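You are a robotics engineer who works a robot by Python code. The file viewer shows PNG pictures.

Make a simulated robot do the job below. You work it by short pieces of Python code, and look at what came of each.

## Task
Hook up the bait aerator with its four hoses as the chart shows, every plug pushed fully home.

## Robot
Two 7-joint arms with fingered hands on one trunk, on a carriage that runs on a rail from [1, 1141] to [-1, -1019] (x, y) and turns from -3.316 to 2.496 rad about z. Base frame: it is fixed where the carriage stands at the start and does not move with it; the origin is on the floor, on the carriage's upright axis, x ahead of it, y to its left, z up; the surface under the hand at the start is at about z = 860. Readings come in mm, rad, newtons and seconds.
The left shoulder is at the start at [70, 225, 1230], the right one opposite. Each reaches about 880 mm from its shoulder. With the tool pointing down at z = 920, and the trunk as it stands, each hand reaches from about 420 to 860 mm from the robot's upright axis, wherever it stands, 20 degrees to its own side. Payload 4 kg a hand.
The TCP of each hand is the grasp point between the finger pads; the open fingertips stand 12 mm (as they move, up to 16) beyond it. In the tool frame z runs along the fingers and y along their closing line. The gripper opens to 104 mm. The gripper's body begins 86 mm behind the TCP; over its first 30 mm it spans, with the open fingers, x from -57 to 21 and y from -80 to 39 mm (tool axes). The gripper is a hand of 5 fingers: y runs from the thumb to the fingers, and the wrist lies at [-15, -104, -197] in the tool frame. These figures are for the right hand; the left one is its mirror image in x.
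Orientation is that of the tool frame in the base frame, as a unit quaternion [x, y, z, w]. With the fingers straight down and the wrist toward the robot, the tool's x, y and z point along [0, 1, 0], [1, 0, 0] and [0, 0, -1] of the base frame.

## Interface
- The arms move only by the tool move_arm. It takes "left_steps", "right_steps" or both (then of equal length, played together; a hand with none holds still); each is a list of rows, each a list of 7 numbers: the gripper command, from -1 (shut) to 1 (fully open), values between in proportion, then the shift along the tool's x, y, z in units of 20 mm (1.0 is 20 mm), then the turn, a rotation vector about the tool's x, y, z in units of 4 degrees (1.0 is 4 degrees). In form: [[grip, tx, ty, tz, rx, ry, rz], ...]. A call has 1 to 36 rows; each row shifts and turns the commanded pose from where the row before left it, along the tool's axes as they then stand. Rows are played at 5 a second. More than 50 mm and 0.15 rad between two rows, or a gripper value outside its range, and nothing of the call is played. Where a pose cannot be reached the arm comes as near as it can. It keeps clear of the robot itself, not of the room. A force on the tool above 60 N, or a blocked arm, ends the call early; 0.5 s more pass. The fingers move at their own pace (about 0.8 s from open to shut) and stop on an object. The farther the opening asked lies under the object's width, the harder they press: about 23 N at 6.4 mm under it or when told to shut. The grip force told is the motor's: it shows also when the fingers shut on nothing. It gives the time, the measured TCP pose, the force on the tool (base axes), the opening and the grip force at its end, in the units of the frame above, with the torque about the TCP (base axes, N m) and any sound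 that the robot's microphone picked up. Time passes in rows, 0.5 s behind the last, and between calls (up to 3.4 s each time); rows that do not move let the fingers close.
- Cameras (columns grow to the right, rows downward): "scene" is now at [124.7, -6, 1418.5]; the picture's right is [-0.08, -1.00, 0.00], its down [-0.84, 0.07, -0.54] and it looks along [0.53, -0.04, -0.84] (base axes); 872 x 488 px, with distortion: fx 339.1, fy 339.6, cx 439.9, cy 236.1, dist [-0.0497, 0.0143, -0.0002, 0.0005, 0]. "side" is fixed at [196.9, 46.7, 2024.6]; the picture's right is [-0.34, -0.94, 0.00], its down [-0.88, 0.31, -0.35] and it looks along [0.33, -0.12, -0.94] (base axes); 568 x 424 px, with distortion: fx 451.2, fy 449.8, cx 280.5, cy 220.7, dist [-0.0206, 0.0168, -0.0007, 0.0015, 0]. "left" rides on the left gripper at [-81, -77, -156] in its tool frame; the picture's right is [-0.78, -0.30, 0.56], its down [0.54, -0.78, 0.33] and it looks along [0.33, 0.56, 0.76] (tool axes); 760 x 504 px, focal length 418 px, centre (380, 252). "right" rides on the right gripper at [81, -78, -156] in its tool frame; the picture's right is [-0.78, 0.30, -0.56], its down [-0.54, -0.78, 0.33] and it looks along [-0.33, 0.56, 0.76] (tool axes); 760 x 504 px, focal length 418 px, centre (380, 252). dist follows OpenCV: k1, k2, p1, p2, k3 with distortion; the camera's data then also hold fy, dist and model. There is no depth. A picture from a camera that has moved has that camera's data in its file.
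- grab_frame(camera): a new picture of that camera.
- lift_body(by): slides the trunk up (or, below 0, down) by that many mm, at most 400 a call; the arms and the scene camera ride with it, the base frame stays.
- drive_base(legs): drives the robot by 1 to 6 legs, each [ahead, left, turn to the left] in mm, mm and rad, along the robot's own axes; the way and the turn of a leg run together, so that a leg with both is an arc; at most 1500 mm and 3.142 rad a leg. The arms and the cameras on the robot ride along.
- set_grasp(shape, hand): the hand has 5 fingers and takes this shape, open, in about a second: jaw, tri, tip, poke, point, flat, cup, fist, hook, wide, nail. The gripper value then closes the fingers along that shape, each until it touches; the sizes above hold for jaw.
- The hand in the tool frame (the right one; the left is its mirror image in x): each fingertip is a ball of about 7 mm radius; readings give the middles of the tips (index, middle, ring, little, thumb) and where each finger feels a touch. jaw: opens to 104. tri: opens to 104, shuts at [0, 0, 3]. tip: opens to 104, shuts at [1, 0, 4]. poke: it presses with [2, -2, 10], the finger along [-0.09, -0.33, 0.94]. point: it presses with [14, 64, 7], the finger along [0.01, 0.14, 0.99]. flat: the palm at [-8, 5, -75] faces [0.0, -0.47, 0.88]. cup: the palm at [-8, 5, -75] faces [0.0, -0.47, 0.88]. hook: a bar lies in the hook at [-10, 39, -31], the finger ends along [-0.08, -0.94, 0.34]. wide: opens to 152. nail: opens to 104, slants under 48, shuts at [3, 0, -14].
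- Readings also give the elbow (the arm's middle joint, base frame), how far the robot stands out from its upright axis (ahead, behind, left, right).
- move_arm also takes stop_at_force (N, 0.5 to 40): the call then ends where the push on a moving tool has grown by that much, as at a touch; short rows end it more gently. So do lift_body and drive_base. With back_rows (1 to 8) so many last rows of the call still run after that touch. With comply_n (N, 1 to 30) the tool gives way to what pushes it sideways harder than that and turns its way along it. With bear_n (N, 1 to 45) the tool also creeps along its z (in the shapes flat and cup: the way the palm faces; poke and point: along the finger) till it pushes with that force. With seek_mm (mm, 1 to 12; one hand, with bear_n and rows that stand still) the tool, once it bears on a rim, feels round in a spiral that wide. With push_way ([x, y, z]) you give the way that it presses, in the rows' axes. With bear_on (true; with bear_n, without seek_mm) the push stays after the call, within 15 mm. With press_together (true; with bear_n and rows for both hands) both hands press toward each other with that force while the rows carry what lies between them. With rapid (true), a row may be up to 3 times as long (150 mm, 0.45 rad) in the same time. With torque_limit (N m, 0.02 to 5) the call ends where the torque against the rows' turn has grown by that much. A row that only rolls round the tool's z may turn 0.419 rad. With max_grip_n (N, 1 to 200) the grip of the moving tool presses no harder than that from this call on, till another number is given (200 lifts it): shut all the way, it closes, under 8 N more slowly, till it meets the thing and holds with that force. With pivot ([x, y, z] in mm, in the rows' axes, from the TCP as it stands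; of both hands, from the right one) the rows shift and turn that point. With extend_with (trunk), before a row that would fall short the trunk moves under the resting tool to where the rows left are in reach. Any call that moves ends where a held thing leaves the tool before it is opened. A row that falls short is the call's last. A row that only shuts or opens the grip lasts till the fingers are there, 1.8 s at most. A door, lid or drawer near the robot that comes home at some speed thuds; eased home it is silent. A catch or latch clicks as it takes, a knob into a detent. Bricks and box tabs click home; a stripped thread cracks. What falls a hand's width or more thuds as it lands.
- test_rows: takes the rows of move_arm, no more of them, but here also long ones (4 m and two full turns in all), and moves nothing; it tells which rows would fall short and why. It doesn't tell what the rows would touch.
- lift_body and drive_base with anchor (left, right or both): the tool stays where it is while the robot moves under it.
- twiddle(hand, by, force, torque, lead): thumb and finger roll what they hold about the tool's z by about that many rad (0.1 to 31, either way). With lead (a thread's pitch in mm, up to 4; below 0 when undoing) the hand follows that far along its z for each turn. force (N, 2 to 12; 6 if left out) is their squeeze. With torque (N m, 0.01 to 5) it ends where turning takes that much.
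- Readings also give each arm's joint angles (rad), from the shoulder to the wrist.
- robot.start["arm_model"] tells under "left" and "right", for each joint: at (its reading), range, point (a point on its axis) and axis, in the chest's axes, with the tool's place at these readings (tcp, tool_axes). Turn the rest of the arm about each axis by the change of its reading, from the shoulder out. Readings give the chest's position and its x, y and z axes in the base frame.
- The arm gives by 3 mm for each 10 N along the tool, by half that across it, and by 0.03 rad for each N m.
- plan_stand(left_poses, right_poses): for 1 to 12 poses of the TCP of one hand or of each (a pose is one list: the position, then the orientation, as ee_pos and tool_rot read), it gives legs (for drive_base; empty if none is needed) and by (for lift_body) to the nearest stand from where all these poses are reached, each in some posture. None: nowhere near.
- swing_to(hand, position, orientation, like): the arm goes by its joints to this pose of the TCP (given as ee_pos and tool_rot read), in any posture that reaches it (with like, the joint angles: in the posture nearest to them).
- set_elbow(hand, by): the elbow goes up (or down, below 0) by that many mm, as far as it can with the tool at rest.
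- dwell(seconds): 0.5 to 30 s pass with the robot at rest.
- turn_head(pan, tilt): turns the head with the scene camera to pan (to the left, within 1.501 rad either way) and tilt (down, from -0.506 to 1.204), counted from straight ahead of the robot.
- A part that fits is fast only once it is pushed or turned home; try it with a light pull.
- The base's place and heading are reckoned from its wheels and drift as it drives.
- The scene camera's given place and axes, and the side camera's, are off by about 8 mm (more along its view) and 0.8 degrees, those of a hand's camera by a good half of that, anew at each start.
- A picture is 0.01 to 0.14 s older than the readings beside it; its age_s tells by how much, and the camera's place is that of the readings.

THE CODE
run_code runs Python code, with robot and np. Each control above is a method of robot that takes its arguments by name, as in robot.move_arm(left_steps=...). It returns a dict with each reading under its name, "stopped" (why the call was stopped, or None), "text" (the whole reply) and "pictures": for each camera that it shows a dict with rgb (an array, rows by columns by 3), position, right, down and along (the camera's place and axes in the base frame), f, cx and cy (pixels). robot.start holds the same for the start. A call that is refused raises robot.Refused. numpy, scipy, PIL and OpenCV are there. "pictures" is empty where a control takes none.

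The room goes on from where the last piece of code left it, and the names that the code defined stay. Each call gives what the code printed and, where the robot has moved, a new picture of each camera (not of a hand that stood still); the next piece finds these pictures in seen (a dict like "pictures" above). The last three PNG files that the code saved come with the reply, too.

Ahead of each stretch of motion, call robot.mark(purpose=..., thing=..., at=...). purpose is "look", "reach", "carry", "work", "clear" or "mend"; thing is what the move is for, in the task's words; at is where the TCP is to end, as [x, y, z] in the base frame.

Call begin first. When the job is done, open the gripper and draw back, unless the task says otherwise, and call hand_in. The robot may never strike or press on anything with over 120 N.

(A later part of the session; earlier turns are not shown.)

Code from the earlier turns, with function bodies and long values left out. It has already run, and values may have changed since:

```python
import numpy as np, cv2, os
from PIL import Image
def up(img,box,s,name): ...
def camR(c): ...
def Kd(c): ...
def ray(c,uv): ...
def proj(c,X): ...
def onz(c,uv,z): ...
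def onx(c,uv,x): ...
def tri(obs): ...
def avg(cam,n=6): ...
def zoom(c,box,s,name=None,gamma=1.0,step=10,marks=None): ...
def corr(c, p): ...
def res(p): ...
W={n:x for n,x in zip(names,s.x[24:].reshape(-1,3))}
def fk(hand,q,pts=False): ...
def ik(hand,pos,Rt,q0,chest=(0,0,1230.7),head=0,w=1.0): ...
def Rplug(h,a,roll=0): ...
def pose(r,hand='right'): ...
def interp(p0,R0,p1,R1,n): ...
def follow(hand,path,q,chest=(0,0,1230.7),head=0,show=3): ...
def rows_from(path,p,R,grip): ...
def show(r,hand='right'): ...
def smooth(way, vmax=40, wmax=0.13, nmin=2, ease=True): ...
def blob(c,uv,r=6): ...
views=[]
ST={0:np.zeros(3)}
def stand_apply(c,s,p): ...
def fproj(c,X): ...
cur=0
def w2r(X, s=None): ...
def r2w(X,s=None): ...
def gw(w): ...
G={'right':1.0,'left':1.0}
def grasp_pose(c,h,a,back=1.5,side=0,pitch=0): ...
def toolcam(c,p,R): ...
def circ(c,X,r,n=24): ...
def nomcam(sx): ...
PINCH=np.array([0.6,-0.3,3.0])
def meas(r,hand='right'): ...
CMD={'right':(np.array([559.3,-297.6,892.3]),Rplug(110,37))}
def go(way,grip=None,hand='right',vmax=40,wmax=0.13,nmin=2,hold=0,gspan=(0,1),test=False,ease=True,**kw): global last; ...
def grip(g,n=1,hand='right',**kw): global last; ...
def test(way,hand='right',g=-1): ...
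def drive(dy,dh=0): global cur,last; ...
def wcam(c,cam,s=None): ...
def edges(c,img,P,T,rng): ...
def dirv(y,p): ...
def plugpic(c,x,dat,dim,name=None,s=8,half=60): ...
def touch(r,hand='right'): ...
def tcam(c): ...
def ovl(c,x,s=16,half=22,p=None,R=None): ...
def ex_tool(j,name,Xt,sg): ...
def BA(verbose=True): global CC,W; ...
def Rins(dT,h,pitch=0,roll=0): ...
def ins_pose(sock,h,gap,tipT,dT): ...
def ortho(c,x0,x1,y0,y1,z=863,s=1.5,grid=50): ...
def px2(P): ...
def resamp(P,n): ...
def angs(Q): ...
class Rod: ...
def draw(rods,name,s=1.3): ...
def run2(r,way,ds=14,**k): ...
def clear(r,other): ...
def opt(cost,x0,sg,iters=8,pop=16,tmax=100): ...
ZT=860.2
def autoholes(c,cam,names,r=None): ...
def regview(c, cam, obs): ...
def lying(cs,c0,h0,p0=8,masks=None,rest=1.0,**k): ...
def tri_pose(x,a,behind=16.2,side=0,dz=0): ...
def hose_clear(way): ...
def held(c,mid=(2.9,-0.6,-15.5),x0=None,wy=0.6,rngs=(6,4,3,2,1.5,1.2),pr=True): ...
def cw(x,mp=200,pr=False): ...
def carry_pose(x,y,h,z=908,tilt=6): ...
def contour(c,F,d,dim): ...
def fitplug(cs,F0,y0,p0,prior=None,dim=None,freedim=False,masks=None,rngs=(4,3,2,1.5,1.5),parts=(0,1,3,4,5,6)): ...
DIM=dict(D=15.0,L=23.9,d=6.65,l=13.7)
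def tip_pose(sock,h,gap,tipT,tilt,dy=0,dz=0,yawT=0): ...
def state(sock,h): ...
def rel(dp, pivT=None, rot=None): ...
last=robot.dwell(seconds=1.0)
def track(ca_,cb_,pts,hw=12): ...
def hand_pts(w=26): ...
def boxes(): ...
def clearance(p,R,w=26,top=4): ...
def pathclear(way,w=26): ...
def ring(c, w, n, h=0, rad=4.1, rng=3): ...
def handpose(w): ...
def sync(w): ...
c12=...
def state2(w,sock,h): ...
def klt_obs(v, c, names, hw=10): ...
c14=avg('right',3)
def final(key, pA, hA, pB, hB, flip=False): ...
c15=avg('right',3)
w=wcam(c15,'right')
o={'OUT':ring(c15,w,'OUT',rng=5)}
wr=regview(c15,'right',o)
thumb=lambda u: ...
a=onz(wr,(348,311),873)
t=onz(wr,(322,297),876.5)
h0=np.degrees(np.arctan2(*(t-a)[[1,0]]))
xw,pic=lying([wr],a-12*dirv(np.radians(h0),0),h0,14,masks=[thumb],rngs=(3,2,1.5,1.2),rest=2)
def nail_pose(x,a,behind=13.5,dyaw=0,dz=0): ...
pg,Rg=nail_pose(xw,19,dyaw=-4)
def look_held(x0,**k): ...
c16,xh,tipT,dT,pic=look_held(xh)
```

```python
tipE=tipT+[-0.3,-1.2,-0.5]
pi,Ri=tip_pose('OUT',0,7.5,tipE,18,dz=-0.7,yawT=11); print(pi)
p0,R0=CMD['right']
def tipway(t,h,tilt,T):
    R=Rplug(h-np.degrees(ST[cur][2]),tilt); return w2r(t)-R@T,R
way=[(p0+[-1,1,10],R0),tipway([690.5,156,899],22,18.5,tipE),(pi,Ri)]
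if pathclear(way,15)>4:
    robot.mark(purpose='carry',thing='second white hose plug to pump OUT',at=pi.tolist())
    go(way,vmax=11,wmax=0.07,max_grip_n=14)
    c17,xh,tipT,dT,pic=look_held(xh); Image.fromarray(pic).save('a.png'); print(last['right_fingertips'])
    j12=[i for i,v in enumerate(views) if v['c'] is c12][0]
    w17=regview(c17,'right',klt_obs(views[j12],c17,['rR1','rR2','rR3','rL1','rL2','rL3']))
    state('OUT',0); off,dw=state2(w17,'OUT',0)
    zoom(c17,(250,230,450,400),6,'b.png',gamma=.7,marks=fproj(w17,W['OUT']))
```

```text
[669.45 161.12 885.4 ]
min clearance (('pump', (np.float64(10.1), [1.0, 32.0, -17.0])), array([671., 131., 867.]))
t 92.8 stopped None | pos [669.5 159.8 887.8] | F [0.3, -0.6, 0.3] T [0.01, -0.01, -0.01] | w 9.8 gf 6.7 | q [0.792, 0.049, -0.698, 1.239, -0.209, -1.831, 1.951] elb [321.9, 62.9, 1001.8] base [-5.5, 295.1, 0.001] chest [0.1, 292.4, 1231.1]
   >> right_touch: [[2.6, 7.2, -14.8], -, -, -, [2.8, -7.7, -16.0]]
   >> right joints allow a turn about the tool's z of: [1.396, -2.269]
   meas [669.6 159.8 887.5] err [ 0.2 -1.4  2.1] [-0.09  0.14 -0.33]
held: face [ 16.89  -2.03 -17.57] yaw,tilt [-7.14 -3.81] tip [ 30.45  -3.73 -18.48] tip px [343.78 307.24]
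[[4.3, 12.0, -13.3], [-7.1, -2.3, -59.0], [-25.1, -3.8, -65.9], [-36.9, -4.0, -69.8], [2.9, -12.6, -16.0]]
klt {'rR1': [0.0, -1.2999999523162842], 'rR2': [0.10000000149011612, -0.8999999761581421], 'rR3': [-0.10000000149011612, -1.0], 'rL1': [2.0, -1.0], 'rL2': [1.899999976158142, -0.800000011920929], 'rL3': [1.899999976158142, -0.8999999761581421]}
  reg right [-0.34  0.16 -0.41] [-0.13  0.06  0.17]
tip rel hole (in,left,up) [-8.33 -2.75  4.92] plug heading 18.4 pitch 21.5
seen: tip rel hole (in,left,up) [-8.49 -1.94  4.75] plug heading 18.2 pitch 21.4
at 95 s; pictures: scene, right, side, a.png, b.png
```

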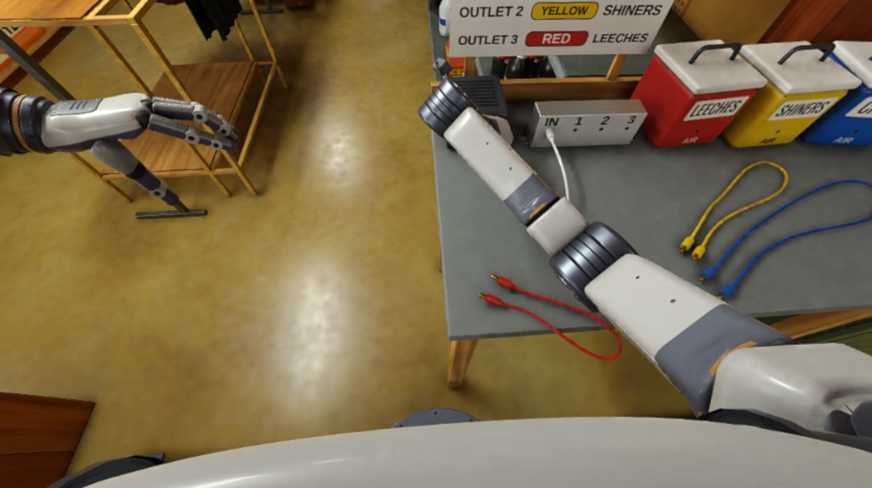

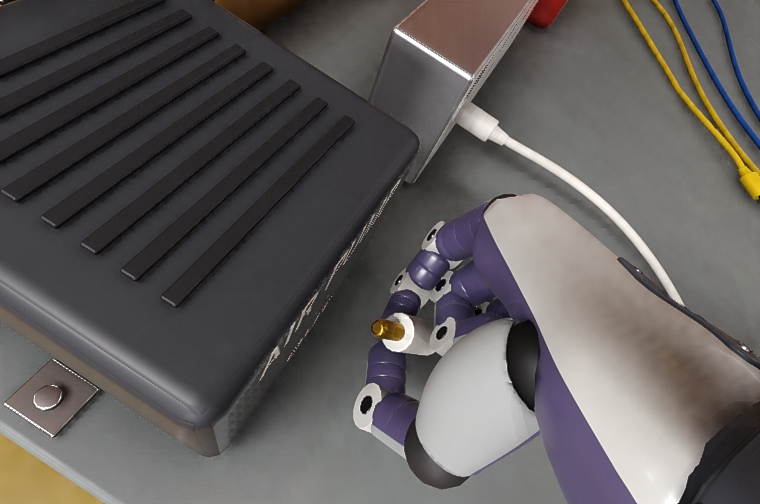

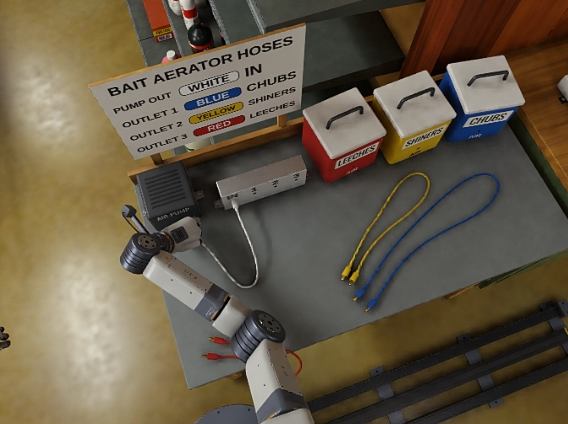

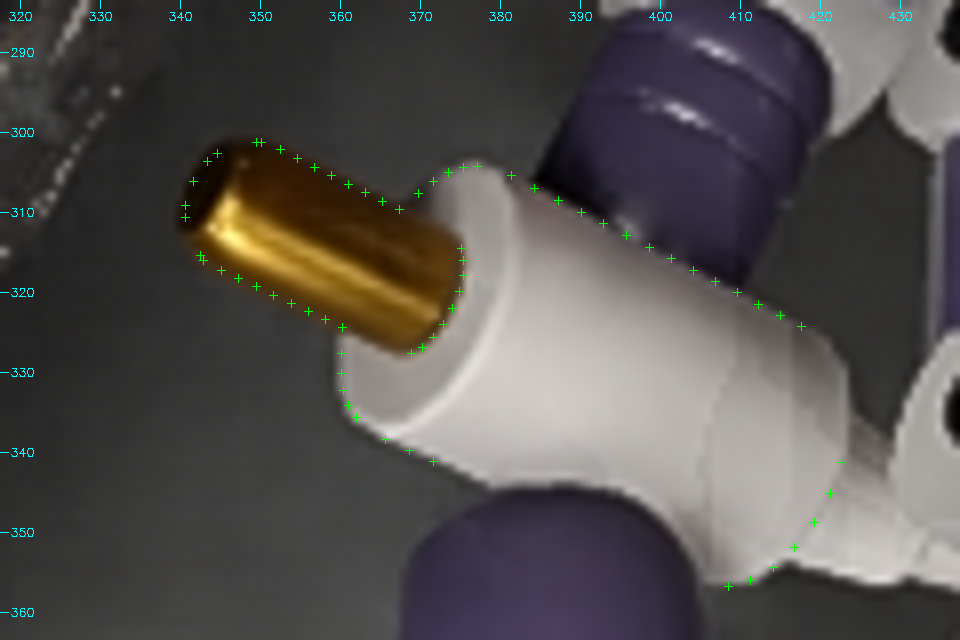

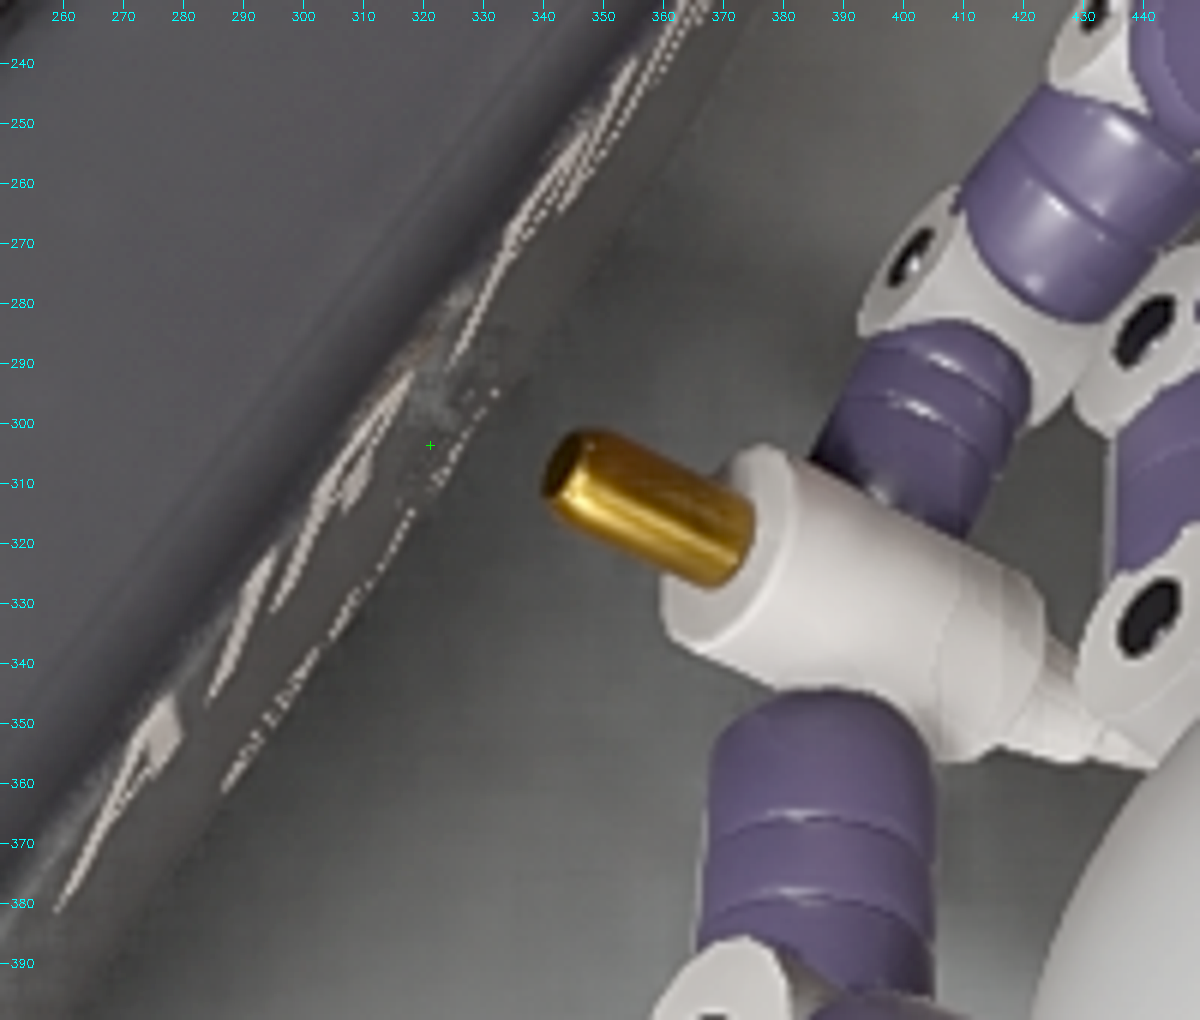

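```python
c18=avg('right',3); l18=avg('left',4); sd18=avg('side',4)
zoom(c18,(330,250,480,400),7,'a.png'); zoom(l18,(340,150,540,270),7,'b.png',gamma=.8)
Image.fromarray(np.hstack([zoom(seen['right'],(330,250,480,400),6),zoom(c14,(330,250,480,400),6)])).save('c.png')
```

```text
at 96 s; pictures: a.png, b.png, c.png
```

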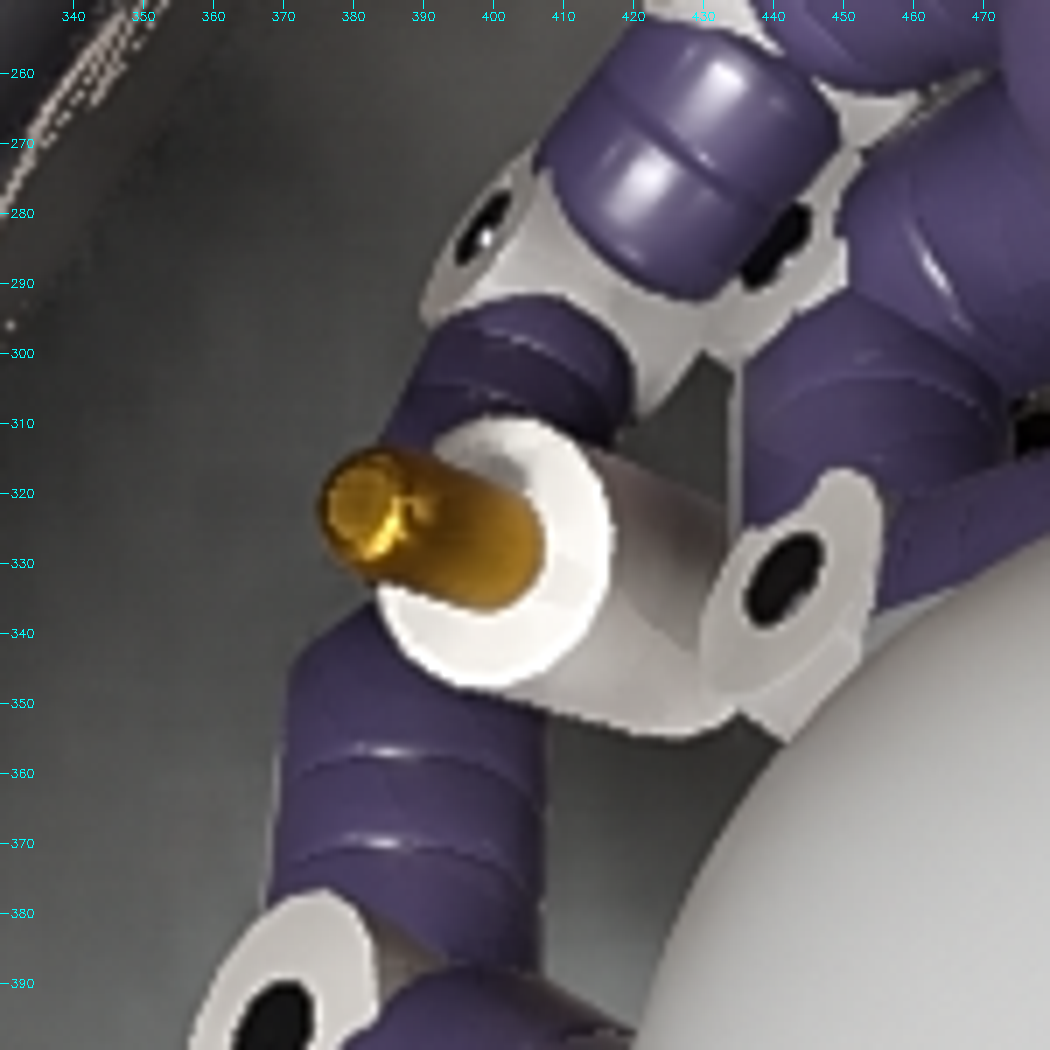

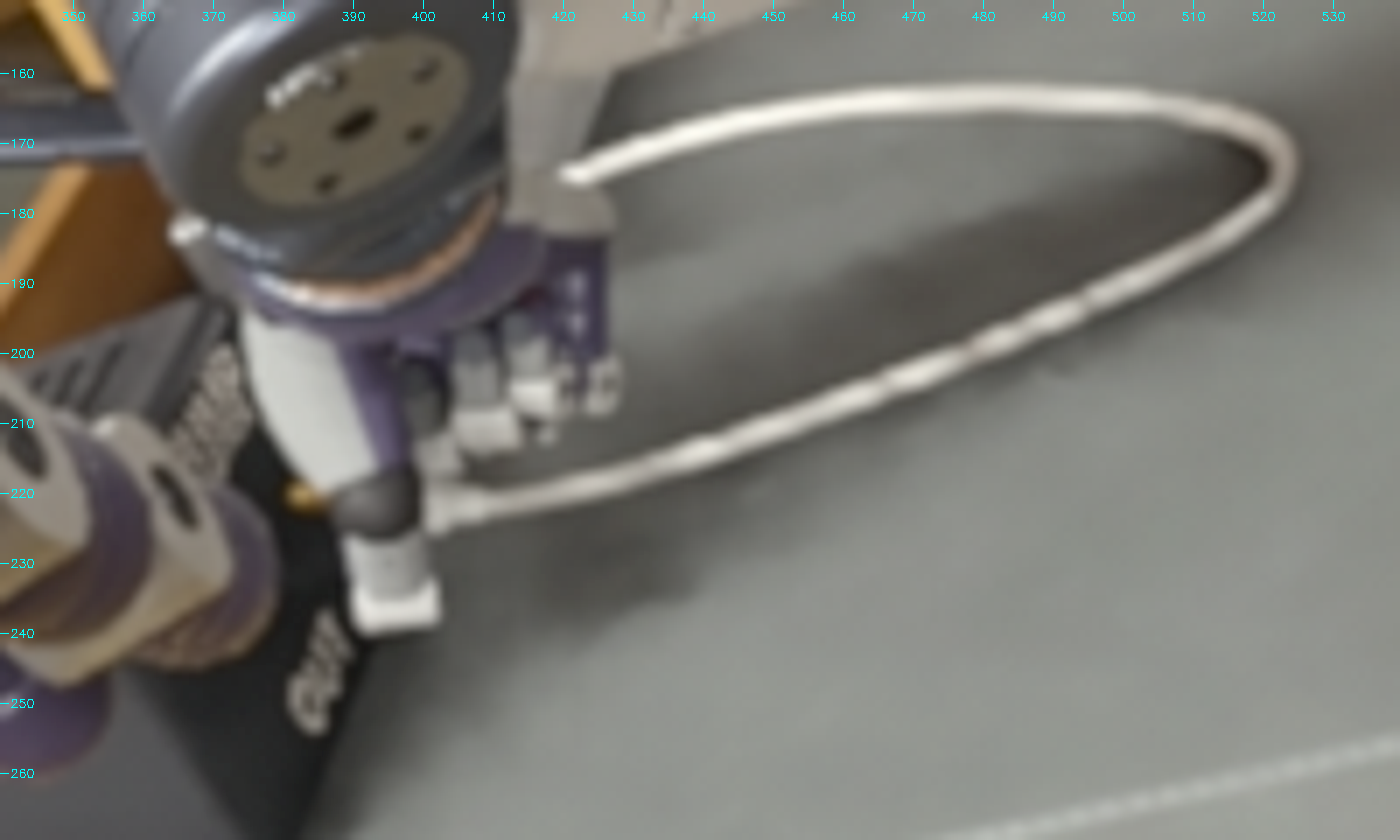

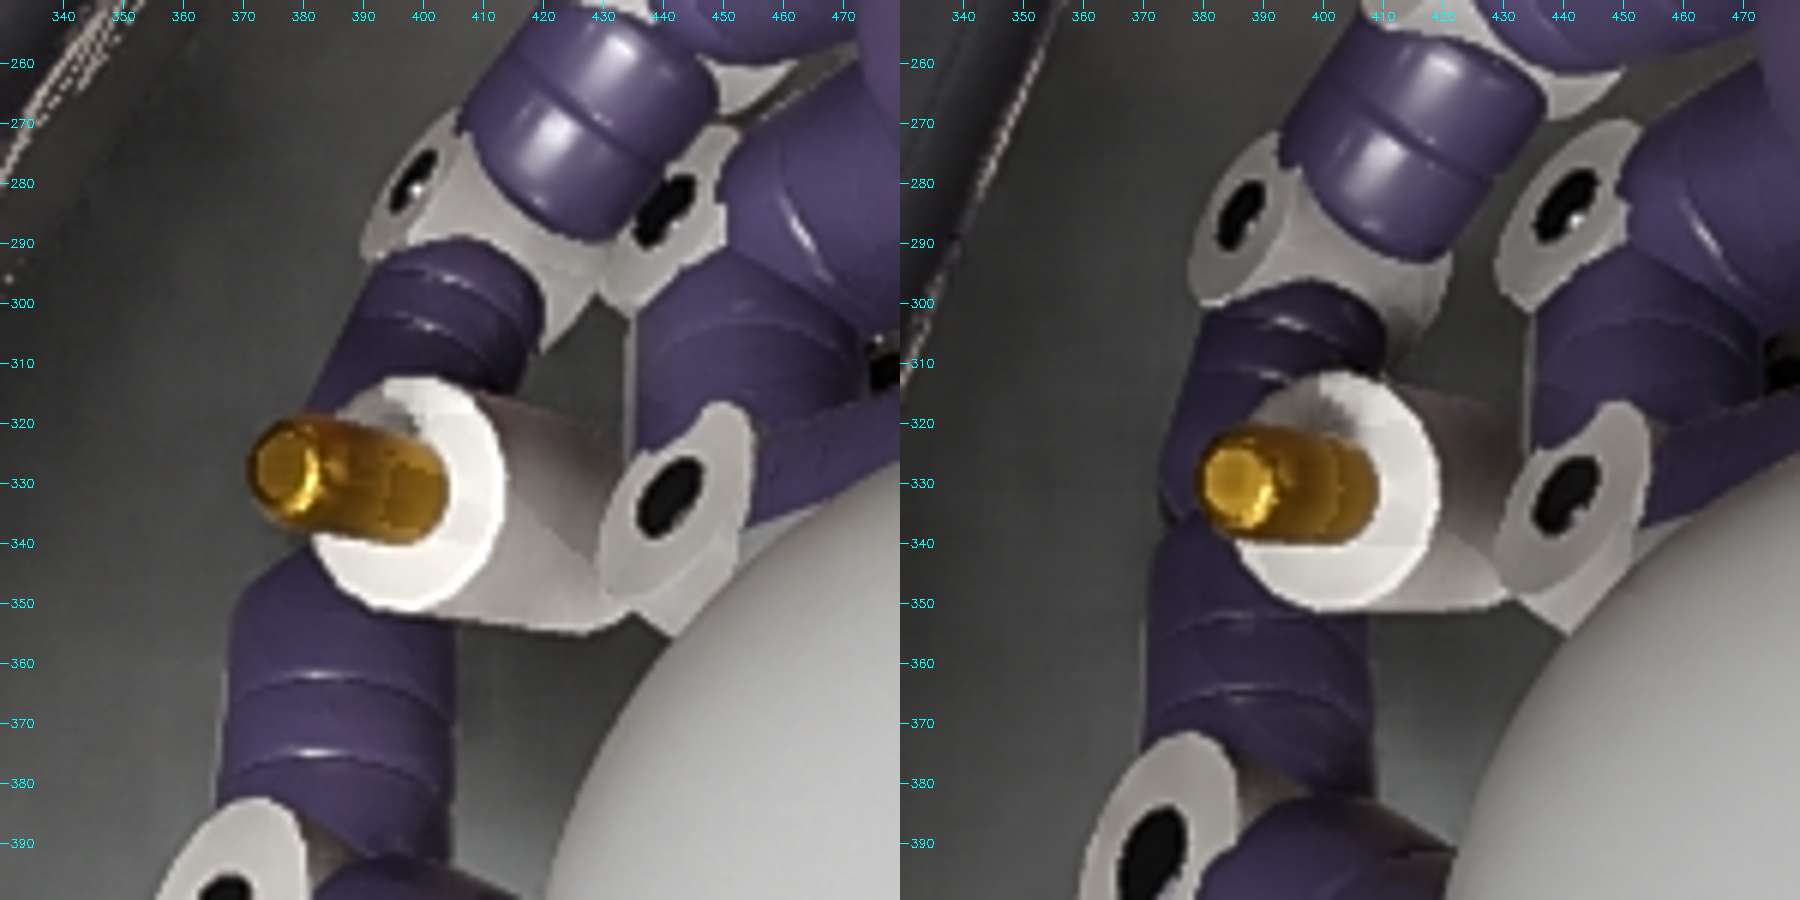

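```python
import inspect
print(PINCH, DIM, CMD, G, ZT)
cr=avg('right',3); cs=avg('scene',3); cd=avg('side',3); cl=avg('left',3)
Image.fromarray(cr['rgb']).resize((1520,1008),Image.BICUBIC).save('r.png')
Image.fromarray(cs['rgb']).resize((1744,976),Image.BICUBIC).save('s.png')
Image.fromarray(cd['rgb']).resize((1136,848),Image.BICUBIC).save('d.png')
```

```text
[ 0.6 -0.3  3. ] {'D': 15.0, 'L': 23.9, 'd': 6.65, 'l': 13.7} {'right': (array([669.45, 161.12, 885.4 ]), array([[ 0.93,  0.19,  0.3 ],
       [ 0.18, -0.98,  0.06],
       [ 0.31,  0.  , -0.95]]))} {'right': -1, 'left': 1.0} 860.2
at 96 s; pictures: r.png, s.png, d.png
```

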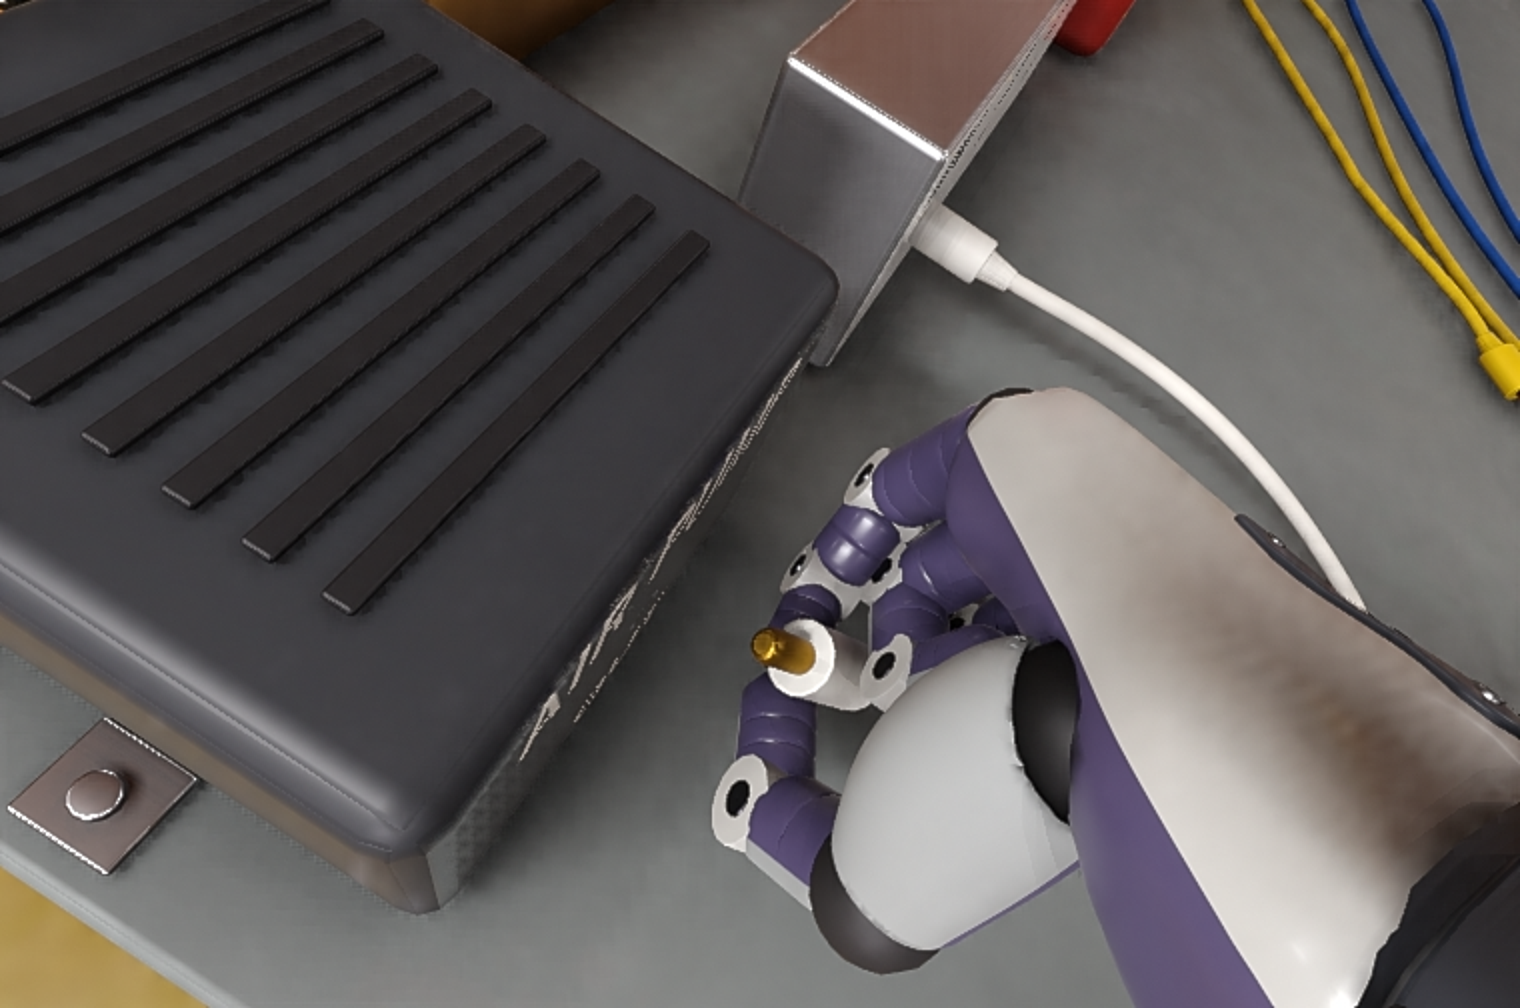

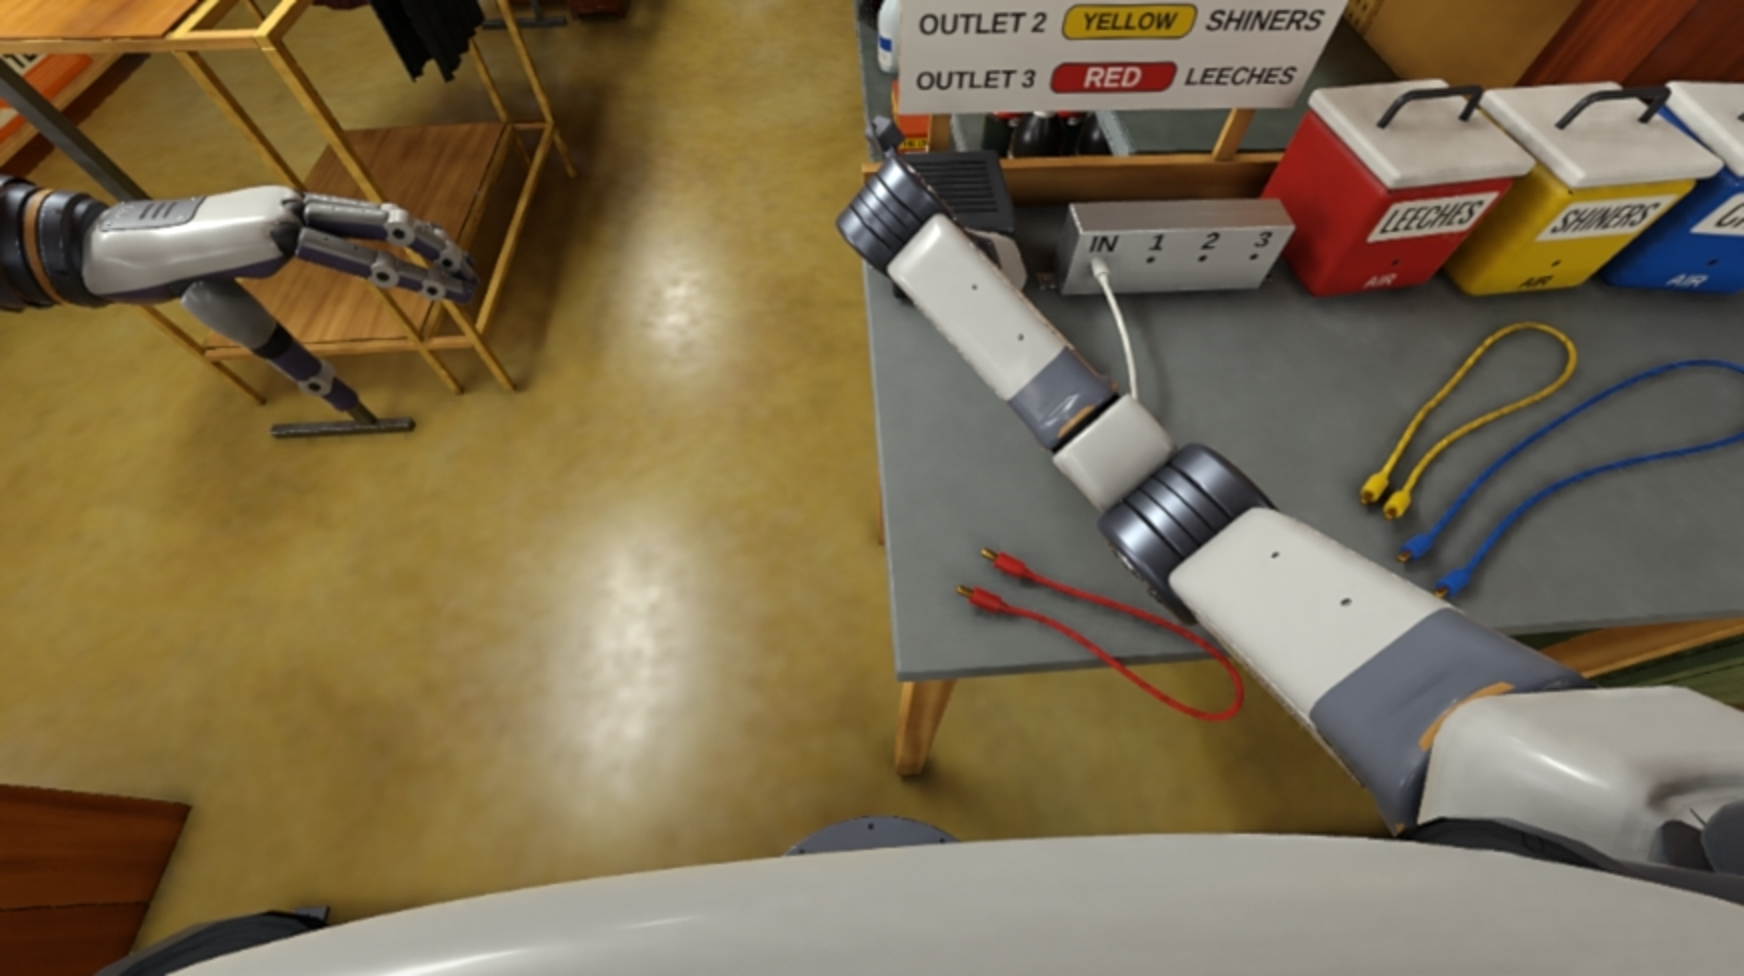

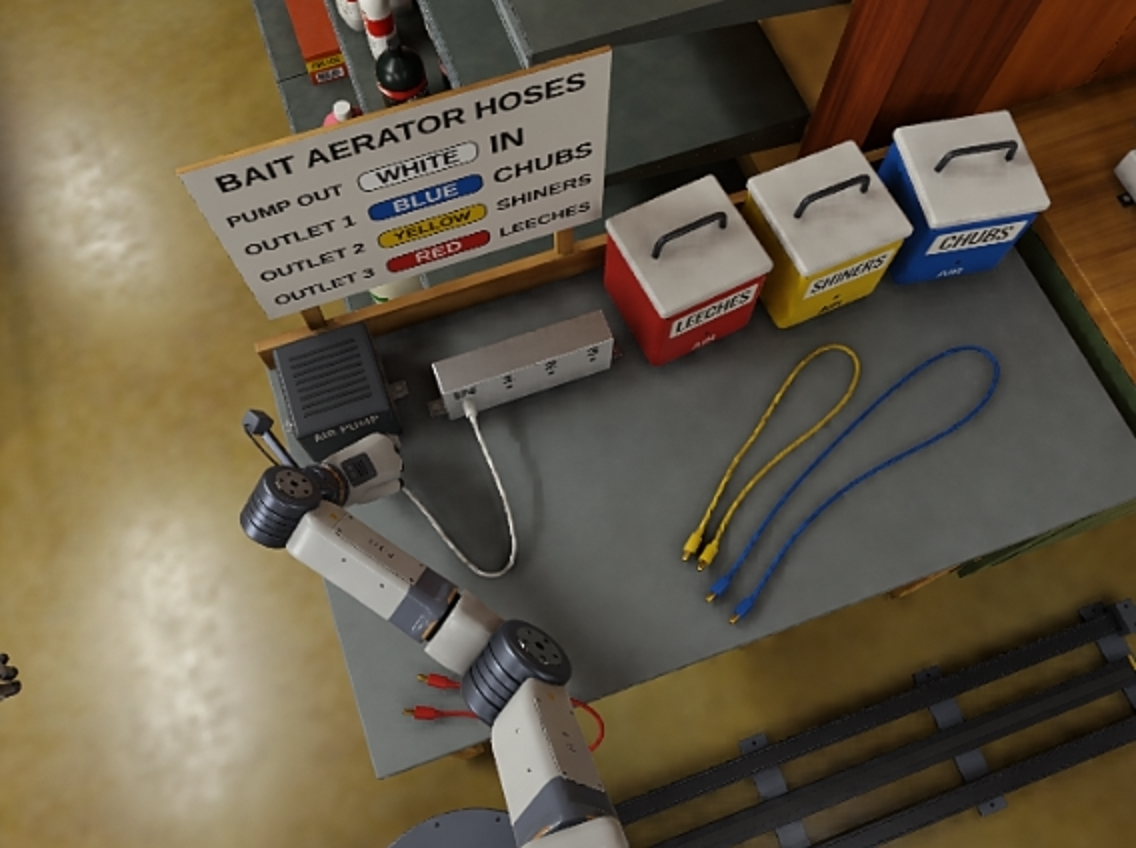

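```python
import time
r=robot.grab_frame(camera='right'); print({k:r[k] for k in r if k.startswith('right_') and k not in('right_joint angles',)})
way=[((653,149,874),Rplug(21,19)),((636,133,860),Rplug(34,21))]
pathclear(way,12)
robot.mark(purpose='mend',thing='white hose plug',at=[636,133,860])
go(way,vmax=12,wmax=0.1)
grip(gw(32),2)
c=avg('right',2); zoom(c,(280,240,520,440),5,'r.png',step=20)
```

```text
{}
min clearance (('pump', (np.float64(22.2), [1.0, 31.0, -17.0])), array([667., 159., 884.]))
t 97.5 stopped None | pos [633.5 132.9 861.8] | F [0.4, 0.4, -0.2] T [-0.01, 0.04, -0.01] | w 0.4 gf 13.1 | q [0.593, 0.318, -0.719, 1.606, -0.063, -1.587, 1.723] elb [263.2, -23.7, 966.1] base [-5.5, 295.1, 0.001] chest [0.1, 292.5, 1230.8]
   >> right_touch: [-, [-8.1, 4.9, -30.2], -, -, -]
   >> right joints allow a turn about the tool's z of: [1.571, -1.745]
   meas [633.9 133.9 861.4] err [-2.1  0.9  1.4] [-0.15  0.19 -0.3 ]
t 98.8 stopped None | pos [633.4 133.  861.8] | F [0.3, -0.1, -0.4] T [0.04, 0.0, 0.0] | w 32.4 gf 0.0 | q [0.592, 0.318, -0.719, 1.606, -0.063, -1.587, 1.724] elb [263.2, -23.7, 966.1] base [-5.5, 295.1, 0.001] chest [0.0, 292.4, 1230.8]
   >> left_mean force: [0.16, 0.0, 0.09]
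   >> right_mean force: [-0.06, 0.17, 0.33]
   >> right joints allow a turn about the tool's z of: [1.571, -1.745]
   tips [2.2, 23.0, -14.3] [2.1, -23.4, -15.9]
at 99 s; pictures: scene, right, side, r.png
```

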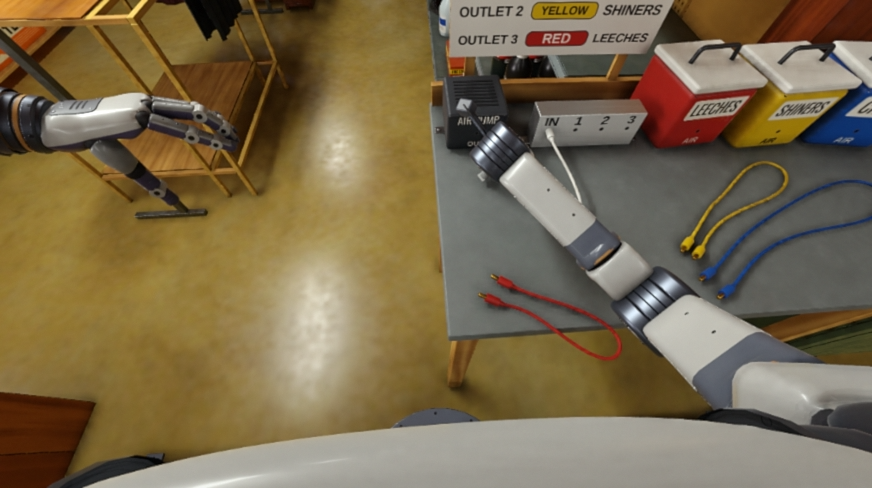

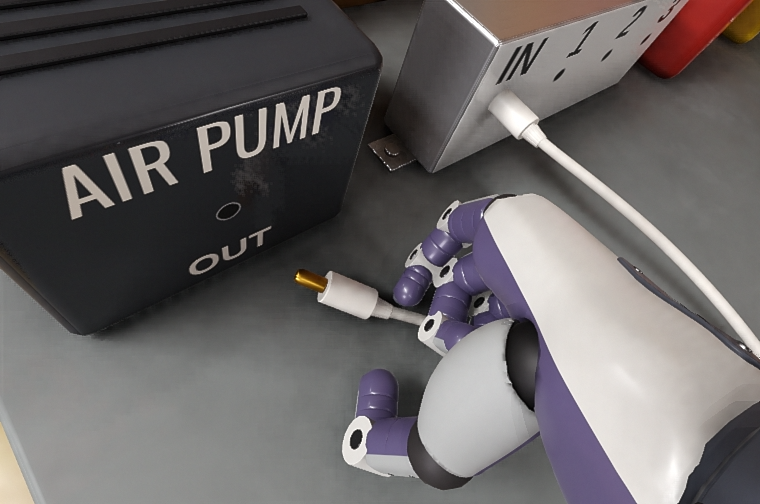

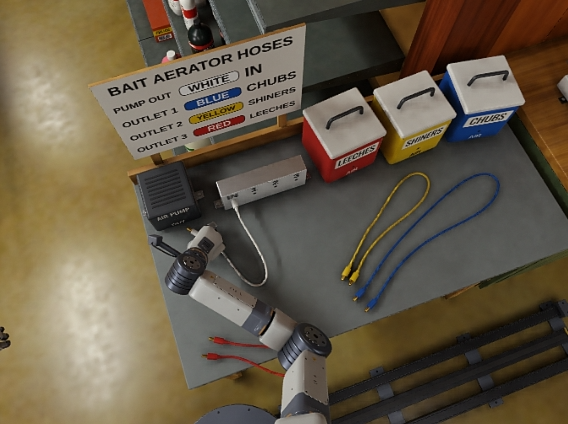

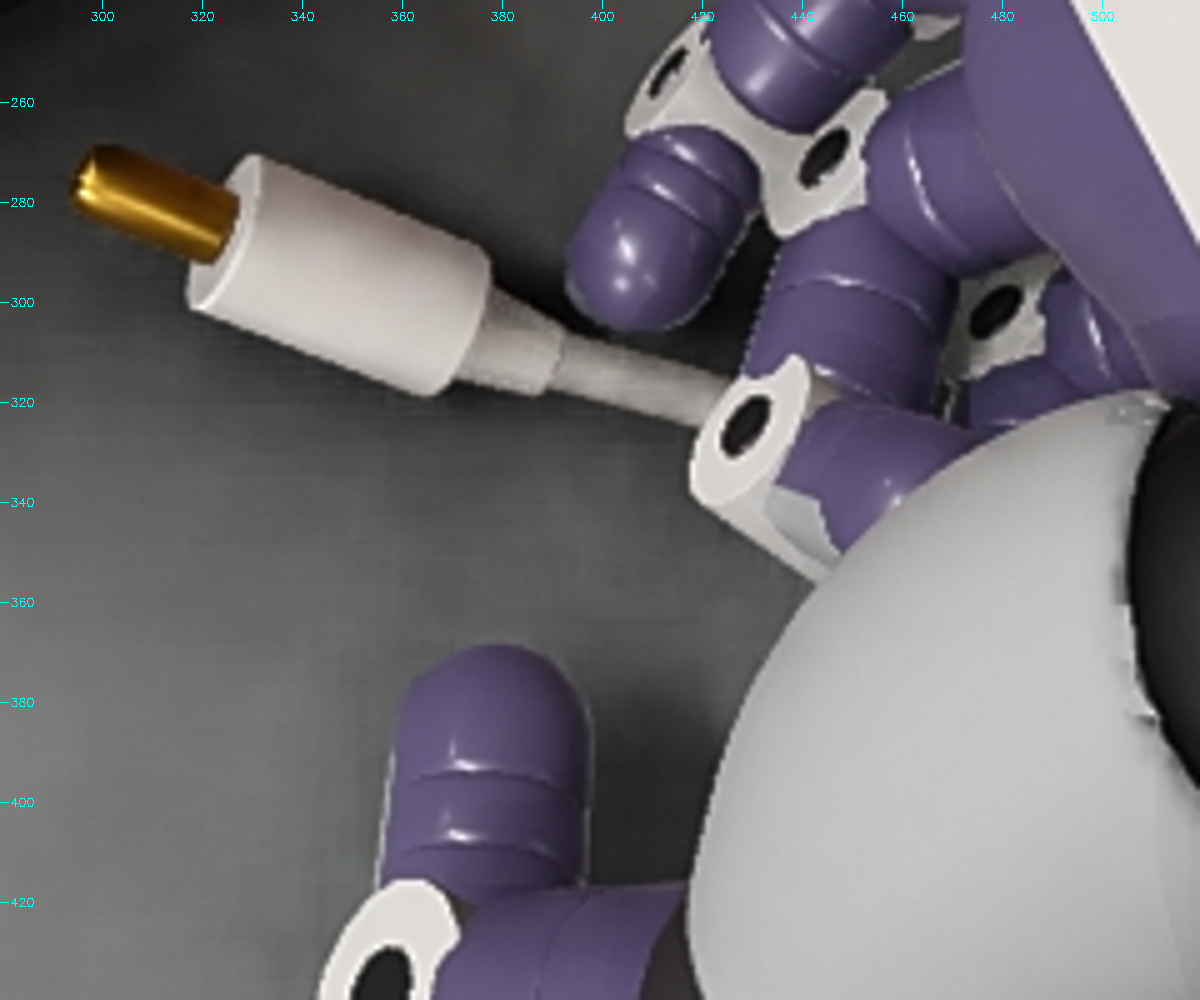

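```python
c=avg('right',4)
obs=autoholes(c,'right',['OUT','1','2'],None) if False else None
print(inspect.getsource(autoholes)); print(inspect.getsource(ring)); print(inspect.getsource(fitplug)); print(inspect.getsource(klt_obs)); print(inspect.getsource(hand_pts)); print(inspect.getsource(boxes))
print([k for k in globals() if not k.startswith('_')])
```

```text
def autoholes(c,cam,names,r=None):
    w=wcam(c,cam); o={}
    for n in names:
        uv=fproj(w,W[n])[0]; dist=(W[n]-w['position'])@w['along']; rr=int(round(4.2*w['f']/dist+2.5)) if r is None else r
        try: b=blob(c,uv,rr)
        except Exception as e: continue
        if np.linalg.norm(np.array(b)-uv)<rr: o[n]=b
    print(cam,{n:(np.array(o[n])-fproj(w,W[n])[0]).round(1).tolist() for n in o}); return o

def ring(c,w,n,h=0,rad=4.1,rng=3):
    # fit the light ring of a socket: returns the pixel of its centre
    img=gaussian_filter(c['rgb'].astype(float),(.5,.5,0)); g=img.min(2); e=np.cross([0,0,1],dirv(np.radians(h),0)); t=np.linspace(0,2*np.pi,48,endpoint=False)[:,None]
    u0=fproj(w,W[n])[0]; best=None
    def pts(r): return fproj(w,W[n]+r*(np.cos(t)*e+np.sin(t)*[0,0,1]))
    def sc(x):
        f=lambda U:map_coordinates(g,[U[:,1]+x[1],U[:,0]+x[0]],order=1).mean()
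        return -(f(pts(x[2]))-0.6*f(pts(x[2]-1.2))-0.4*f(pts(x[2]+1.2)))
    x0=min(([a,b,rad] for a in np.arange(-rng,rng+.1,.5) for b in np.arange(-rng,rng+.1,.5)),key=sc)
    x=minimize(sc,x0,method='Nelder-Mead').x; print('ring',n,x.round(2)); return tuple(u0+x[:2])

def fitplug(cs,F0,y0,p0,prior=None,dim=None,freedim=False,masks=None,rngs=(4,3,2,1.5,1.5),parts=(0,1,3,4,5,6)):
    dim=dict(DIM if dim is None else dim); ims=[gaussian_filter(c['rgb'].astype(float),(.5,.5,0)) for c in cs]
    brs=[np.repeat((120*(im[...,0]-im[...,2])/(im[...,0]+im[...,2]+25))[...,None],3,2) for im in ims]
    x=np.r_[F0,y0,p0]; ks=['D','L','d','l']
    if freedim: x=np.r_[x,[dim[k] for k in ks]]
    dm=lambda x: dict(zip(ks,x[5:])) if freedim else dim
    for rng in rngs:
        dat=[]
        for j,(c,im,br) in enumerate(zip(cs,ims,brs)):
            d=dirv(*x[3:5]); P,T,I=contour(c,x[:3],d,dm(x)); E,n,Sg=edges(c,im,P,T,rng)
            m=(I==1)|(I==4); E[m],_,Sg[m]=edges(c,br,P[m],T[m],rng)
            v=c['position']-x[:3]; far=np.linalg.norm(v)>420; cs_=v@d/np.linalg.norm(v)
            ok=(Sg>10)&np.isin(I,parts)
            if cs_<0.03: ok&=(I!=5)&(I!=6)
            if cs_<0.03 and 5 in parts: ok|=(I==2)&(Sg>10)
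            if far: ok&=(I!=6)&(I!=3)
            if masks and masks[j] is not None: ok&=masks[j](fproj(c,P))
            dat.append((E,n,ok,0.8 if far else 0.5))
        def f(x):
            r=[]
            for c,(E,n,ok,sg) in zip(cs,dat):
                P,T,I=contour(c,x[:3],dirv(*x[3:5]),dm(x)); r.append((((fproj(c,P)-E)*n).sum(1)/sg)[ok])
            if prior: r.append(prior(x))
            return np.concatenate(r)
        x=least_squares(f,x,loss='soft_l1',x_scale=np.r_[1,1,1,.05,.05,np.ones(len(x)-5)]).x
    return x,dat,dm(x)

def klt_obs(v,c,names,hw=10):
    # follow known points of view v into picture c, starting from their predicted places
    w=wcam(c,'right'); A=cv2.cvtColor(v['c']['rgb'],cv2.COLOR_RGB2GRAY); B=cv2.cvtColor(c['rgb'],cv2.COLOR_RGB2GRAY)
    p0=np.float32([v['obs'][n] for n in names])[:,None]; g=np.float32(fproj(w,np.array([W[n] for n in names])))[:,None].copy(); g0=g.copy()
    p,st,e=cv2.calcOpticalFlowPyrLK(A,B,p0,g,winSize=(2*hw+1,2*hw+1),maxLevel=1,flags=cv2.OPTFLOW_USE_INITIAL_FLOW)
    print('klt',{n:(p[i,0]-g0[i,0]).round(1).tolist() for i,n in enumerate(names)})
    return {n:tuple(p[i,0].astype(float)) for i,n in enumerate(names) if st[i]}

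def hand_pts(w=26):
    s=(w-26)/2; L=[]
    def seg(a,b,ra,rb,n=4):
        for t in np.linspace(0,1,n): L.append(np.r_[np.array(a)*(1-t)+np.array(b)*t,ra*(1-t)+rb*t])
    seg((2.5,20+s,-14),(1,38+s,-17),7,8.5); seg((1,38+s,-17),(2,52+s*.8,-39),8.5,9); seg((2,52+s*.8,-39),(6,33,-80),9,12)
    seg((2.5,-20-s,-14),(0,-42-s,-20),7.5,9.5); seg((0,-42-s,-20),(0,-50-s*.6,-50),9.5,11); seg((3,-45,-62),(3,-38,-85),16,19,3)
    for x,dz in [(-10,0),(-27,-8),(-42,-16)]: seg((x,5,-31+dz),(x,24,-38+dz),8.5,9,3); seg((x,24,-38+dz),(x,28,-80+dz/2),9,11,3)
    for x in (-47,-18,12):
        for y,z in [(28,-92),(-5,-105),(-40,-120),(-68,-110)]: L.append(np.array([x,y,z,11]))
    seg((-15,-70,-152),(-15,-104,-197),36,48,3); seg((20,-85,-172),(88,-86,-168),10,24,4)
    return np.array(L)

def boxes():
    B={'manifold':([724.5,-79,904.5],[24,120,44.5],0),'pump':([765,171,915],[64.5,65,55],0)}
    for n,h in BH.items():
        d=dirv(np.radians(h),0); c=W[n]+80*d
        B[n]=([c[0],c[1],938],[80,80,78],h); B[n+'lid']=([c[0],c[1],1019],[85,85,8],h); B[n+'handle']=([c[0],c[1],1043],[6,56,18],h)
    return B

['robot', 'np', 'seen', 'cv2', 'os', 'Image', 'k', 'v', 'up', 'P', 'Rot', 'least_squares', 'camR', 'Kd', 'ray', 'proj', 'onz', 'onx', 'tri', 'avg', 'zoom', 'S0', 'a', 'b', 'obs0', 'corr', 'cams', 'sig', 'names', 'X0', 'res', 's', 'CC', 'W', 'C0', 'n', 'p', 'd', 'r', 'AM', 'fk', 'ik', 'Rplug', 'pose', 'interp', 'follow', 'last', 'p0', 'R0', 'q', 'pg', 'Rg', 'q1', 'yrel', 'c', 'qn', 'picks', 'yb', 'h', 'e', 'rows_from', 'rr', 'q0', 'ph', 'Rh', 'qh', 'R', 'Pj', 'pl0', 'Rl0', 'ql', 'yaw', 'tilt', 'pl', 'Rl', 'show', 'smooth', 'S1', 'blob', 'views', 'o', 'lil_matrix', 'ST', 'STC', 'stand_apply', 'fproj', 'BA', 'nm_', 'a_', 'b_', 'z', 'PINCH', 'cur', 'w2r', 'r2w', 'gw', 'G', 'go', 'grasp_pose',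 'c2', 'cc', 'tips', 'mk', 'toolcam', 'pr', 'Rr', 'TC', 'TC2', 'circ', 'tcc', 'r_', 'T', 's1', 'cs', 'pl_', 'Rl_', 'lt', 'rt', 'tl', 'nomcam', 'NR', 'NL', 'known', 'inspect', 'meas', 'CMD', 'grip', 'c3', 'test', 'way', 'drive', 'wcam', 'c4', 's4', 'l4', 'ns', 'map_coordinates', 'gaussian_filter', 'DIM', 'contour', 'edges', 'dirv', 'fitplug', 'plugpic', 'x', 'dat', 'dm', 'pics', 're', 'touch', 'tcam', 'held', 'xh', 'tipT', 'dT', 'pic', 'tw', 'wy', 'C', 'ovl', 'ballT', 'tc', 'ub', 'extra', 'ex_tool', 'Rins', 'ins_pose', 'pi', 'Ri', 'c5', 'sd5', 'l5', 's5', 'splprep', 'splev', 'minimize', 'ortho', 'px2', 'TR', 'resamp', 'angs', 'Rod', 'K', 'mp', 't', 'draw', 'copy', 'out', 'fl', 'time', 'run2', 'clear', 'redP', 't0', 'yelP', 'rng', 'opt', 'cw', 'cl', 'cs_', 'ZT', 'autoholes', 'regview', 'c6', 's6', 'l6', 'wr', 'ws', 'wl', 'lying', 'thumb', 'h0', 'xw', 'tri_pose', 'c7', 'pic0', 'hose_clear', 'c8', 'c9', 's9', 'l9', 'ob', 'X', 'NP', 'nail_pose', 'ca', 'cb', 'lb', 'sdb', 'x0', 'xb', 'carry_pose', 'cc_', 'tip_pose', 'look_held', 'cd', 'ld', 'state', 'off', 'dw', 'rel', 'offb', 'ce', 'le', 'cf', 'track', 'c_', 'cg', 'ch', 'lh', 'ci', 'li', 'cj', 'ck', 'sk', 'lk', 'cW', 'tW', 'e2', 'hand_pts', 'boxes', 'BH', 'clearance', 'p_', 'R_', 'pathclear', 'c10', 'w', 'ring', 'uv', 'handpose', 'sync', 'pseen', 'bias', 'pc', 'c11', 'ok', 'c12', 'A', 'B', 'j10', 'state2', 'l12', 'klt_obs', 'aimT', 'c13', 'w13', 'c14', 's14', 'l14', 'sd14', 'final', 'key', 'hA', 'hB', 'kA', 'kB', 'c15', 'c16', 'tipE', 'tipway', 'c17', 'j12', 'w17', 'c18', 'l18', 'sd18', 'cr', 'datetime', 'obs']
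at 99 s; pictures: none, as the robot has not moved
```

```python
c20=c
w=wcam(c20,'right')
ob=autoholes(c20,'right',['1','2'])
ob['OUT']=ring(c20,w,'OUT',0,rng=4)
w20=regview(c20,'right',ob)
g=onz(w20,(348,294),870); print(g)
x20,pic=lying([w20],g,35,12)
Image.fromarray(pic).save('p.png')
print(handpose(w20)[0], meas(last)[0], CMD['right'][0])
```

```text
right {'1': [0.3, 2.1], '2': [0.4, 1.9]}
ring OUT [-2.07  3.47  4.43]
  reg right [ 0.44 -1.27  1.01] [ 0.06 -0.02 -0.06]
[660.48 135.28 870.  ]
lying: face [668.63 143.67 873.69] heading,pitch [42.78 16.51]
[635.51 132.98 860.81] [633.86 133.88 861.34] [636. 133. 860.]
at 99 s; pictures: p.png
```

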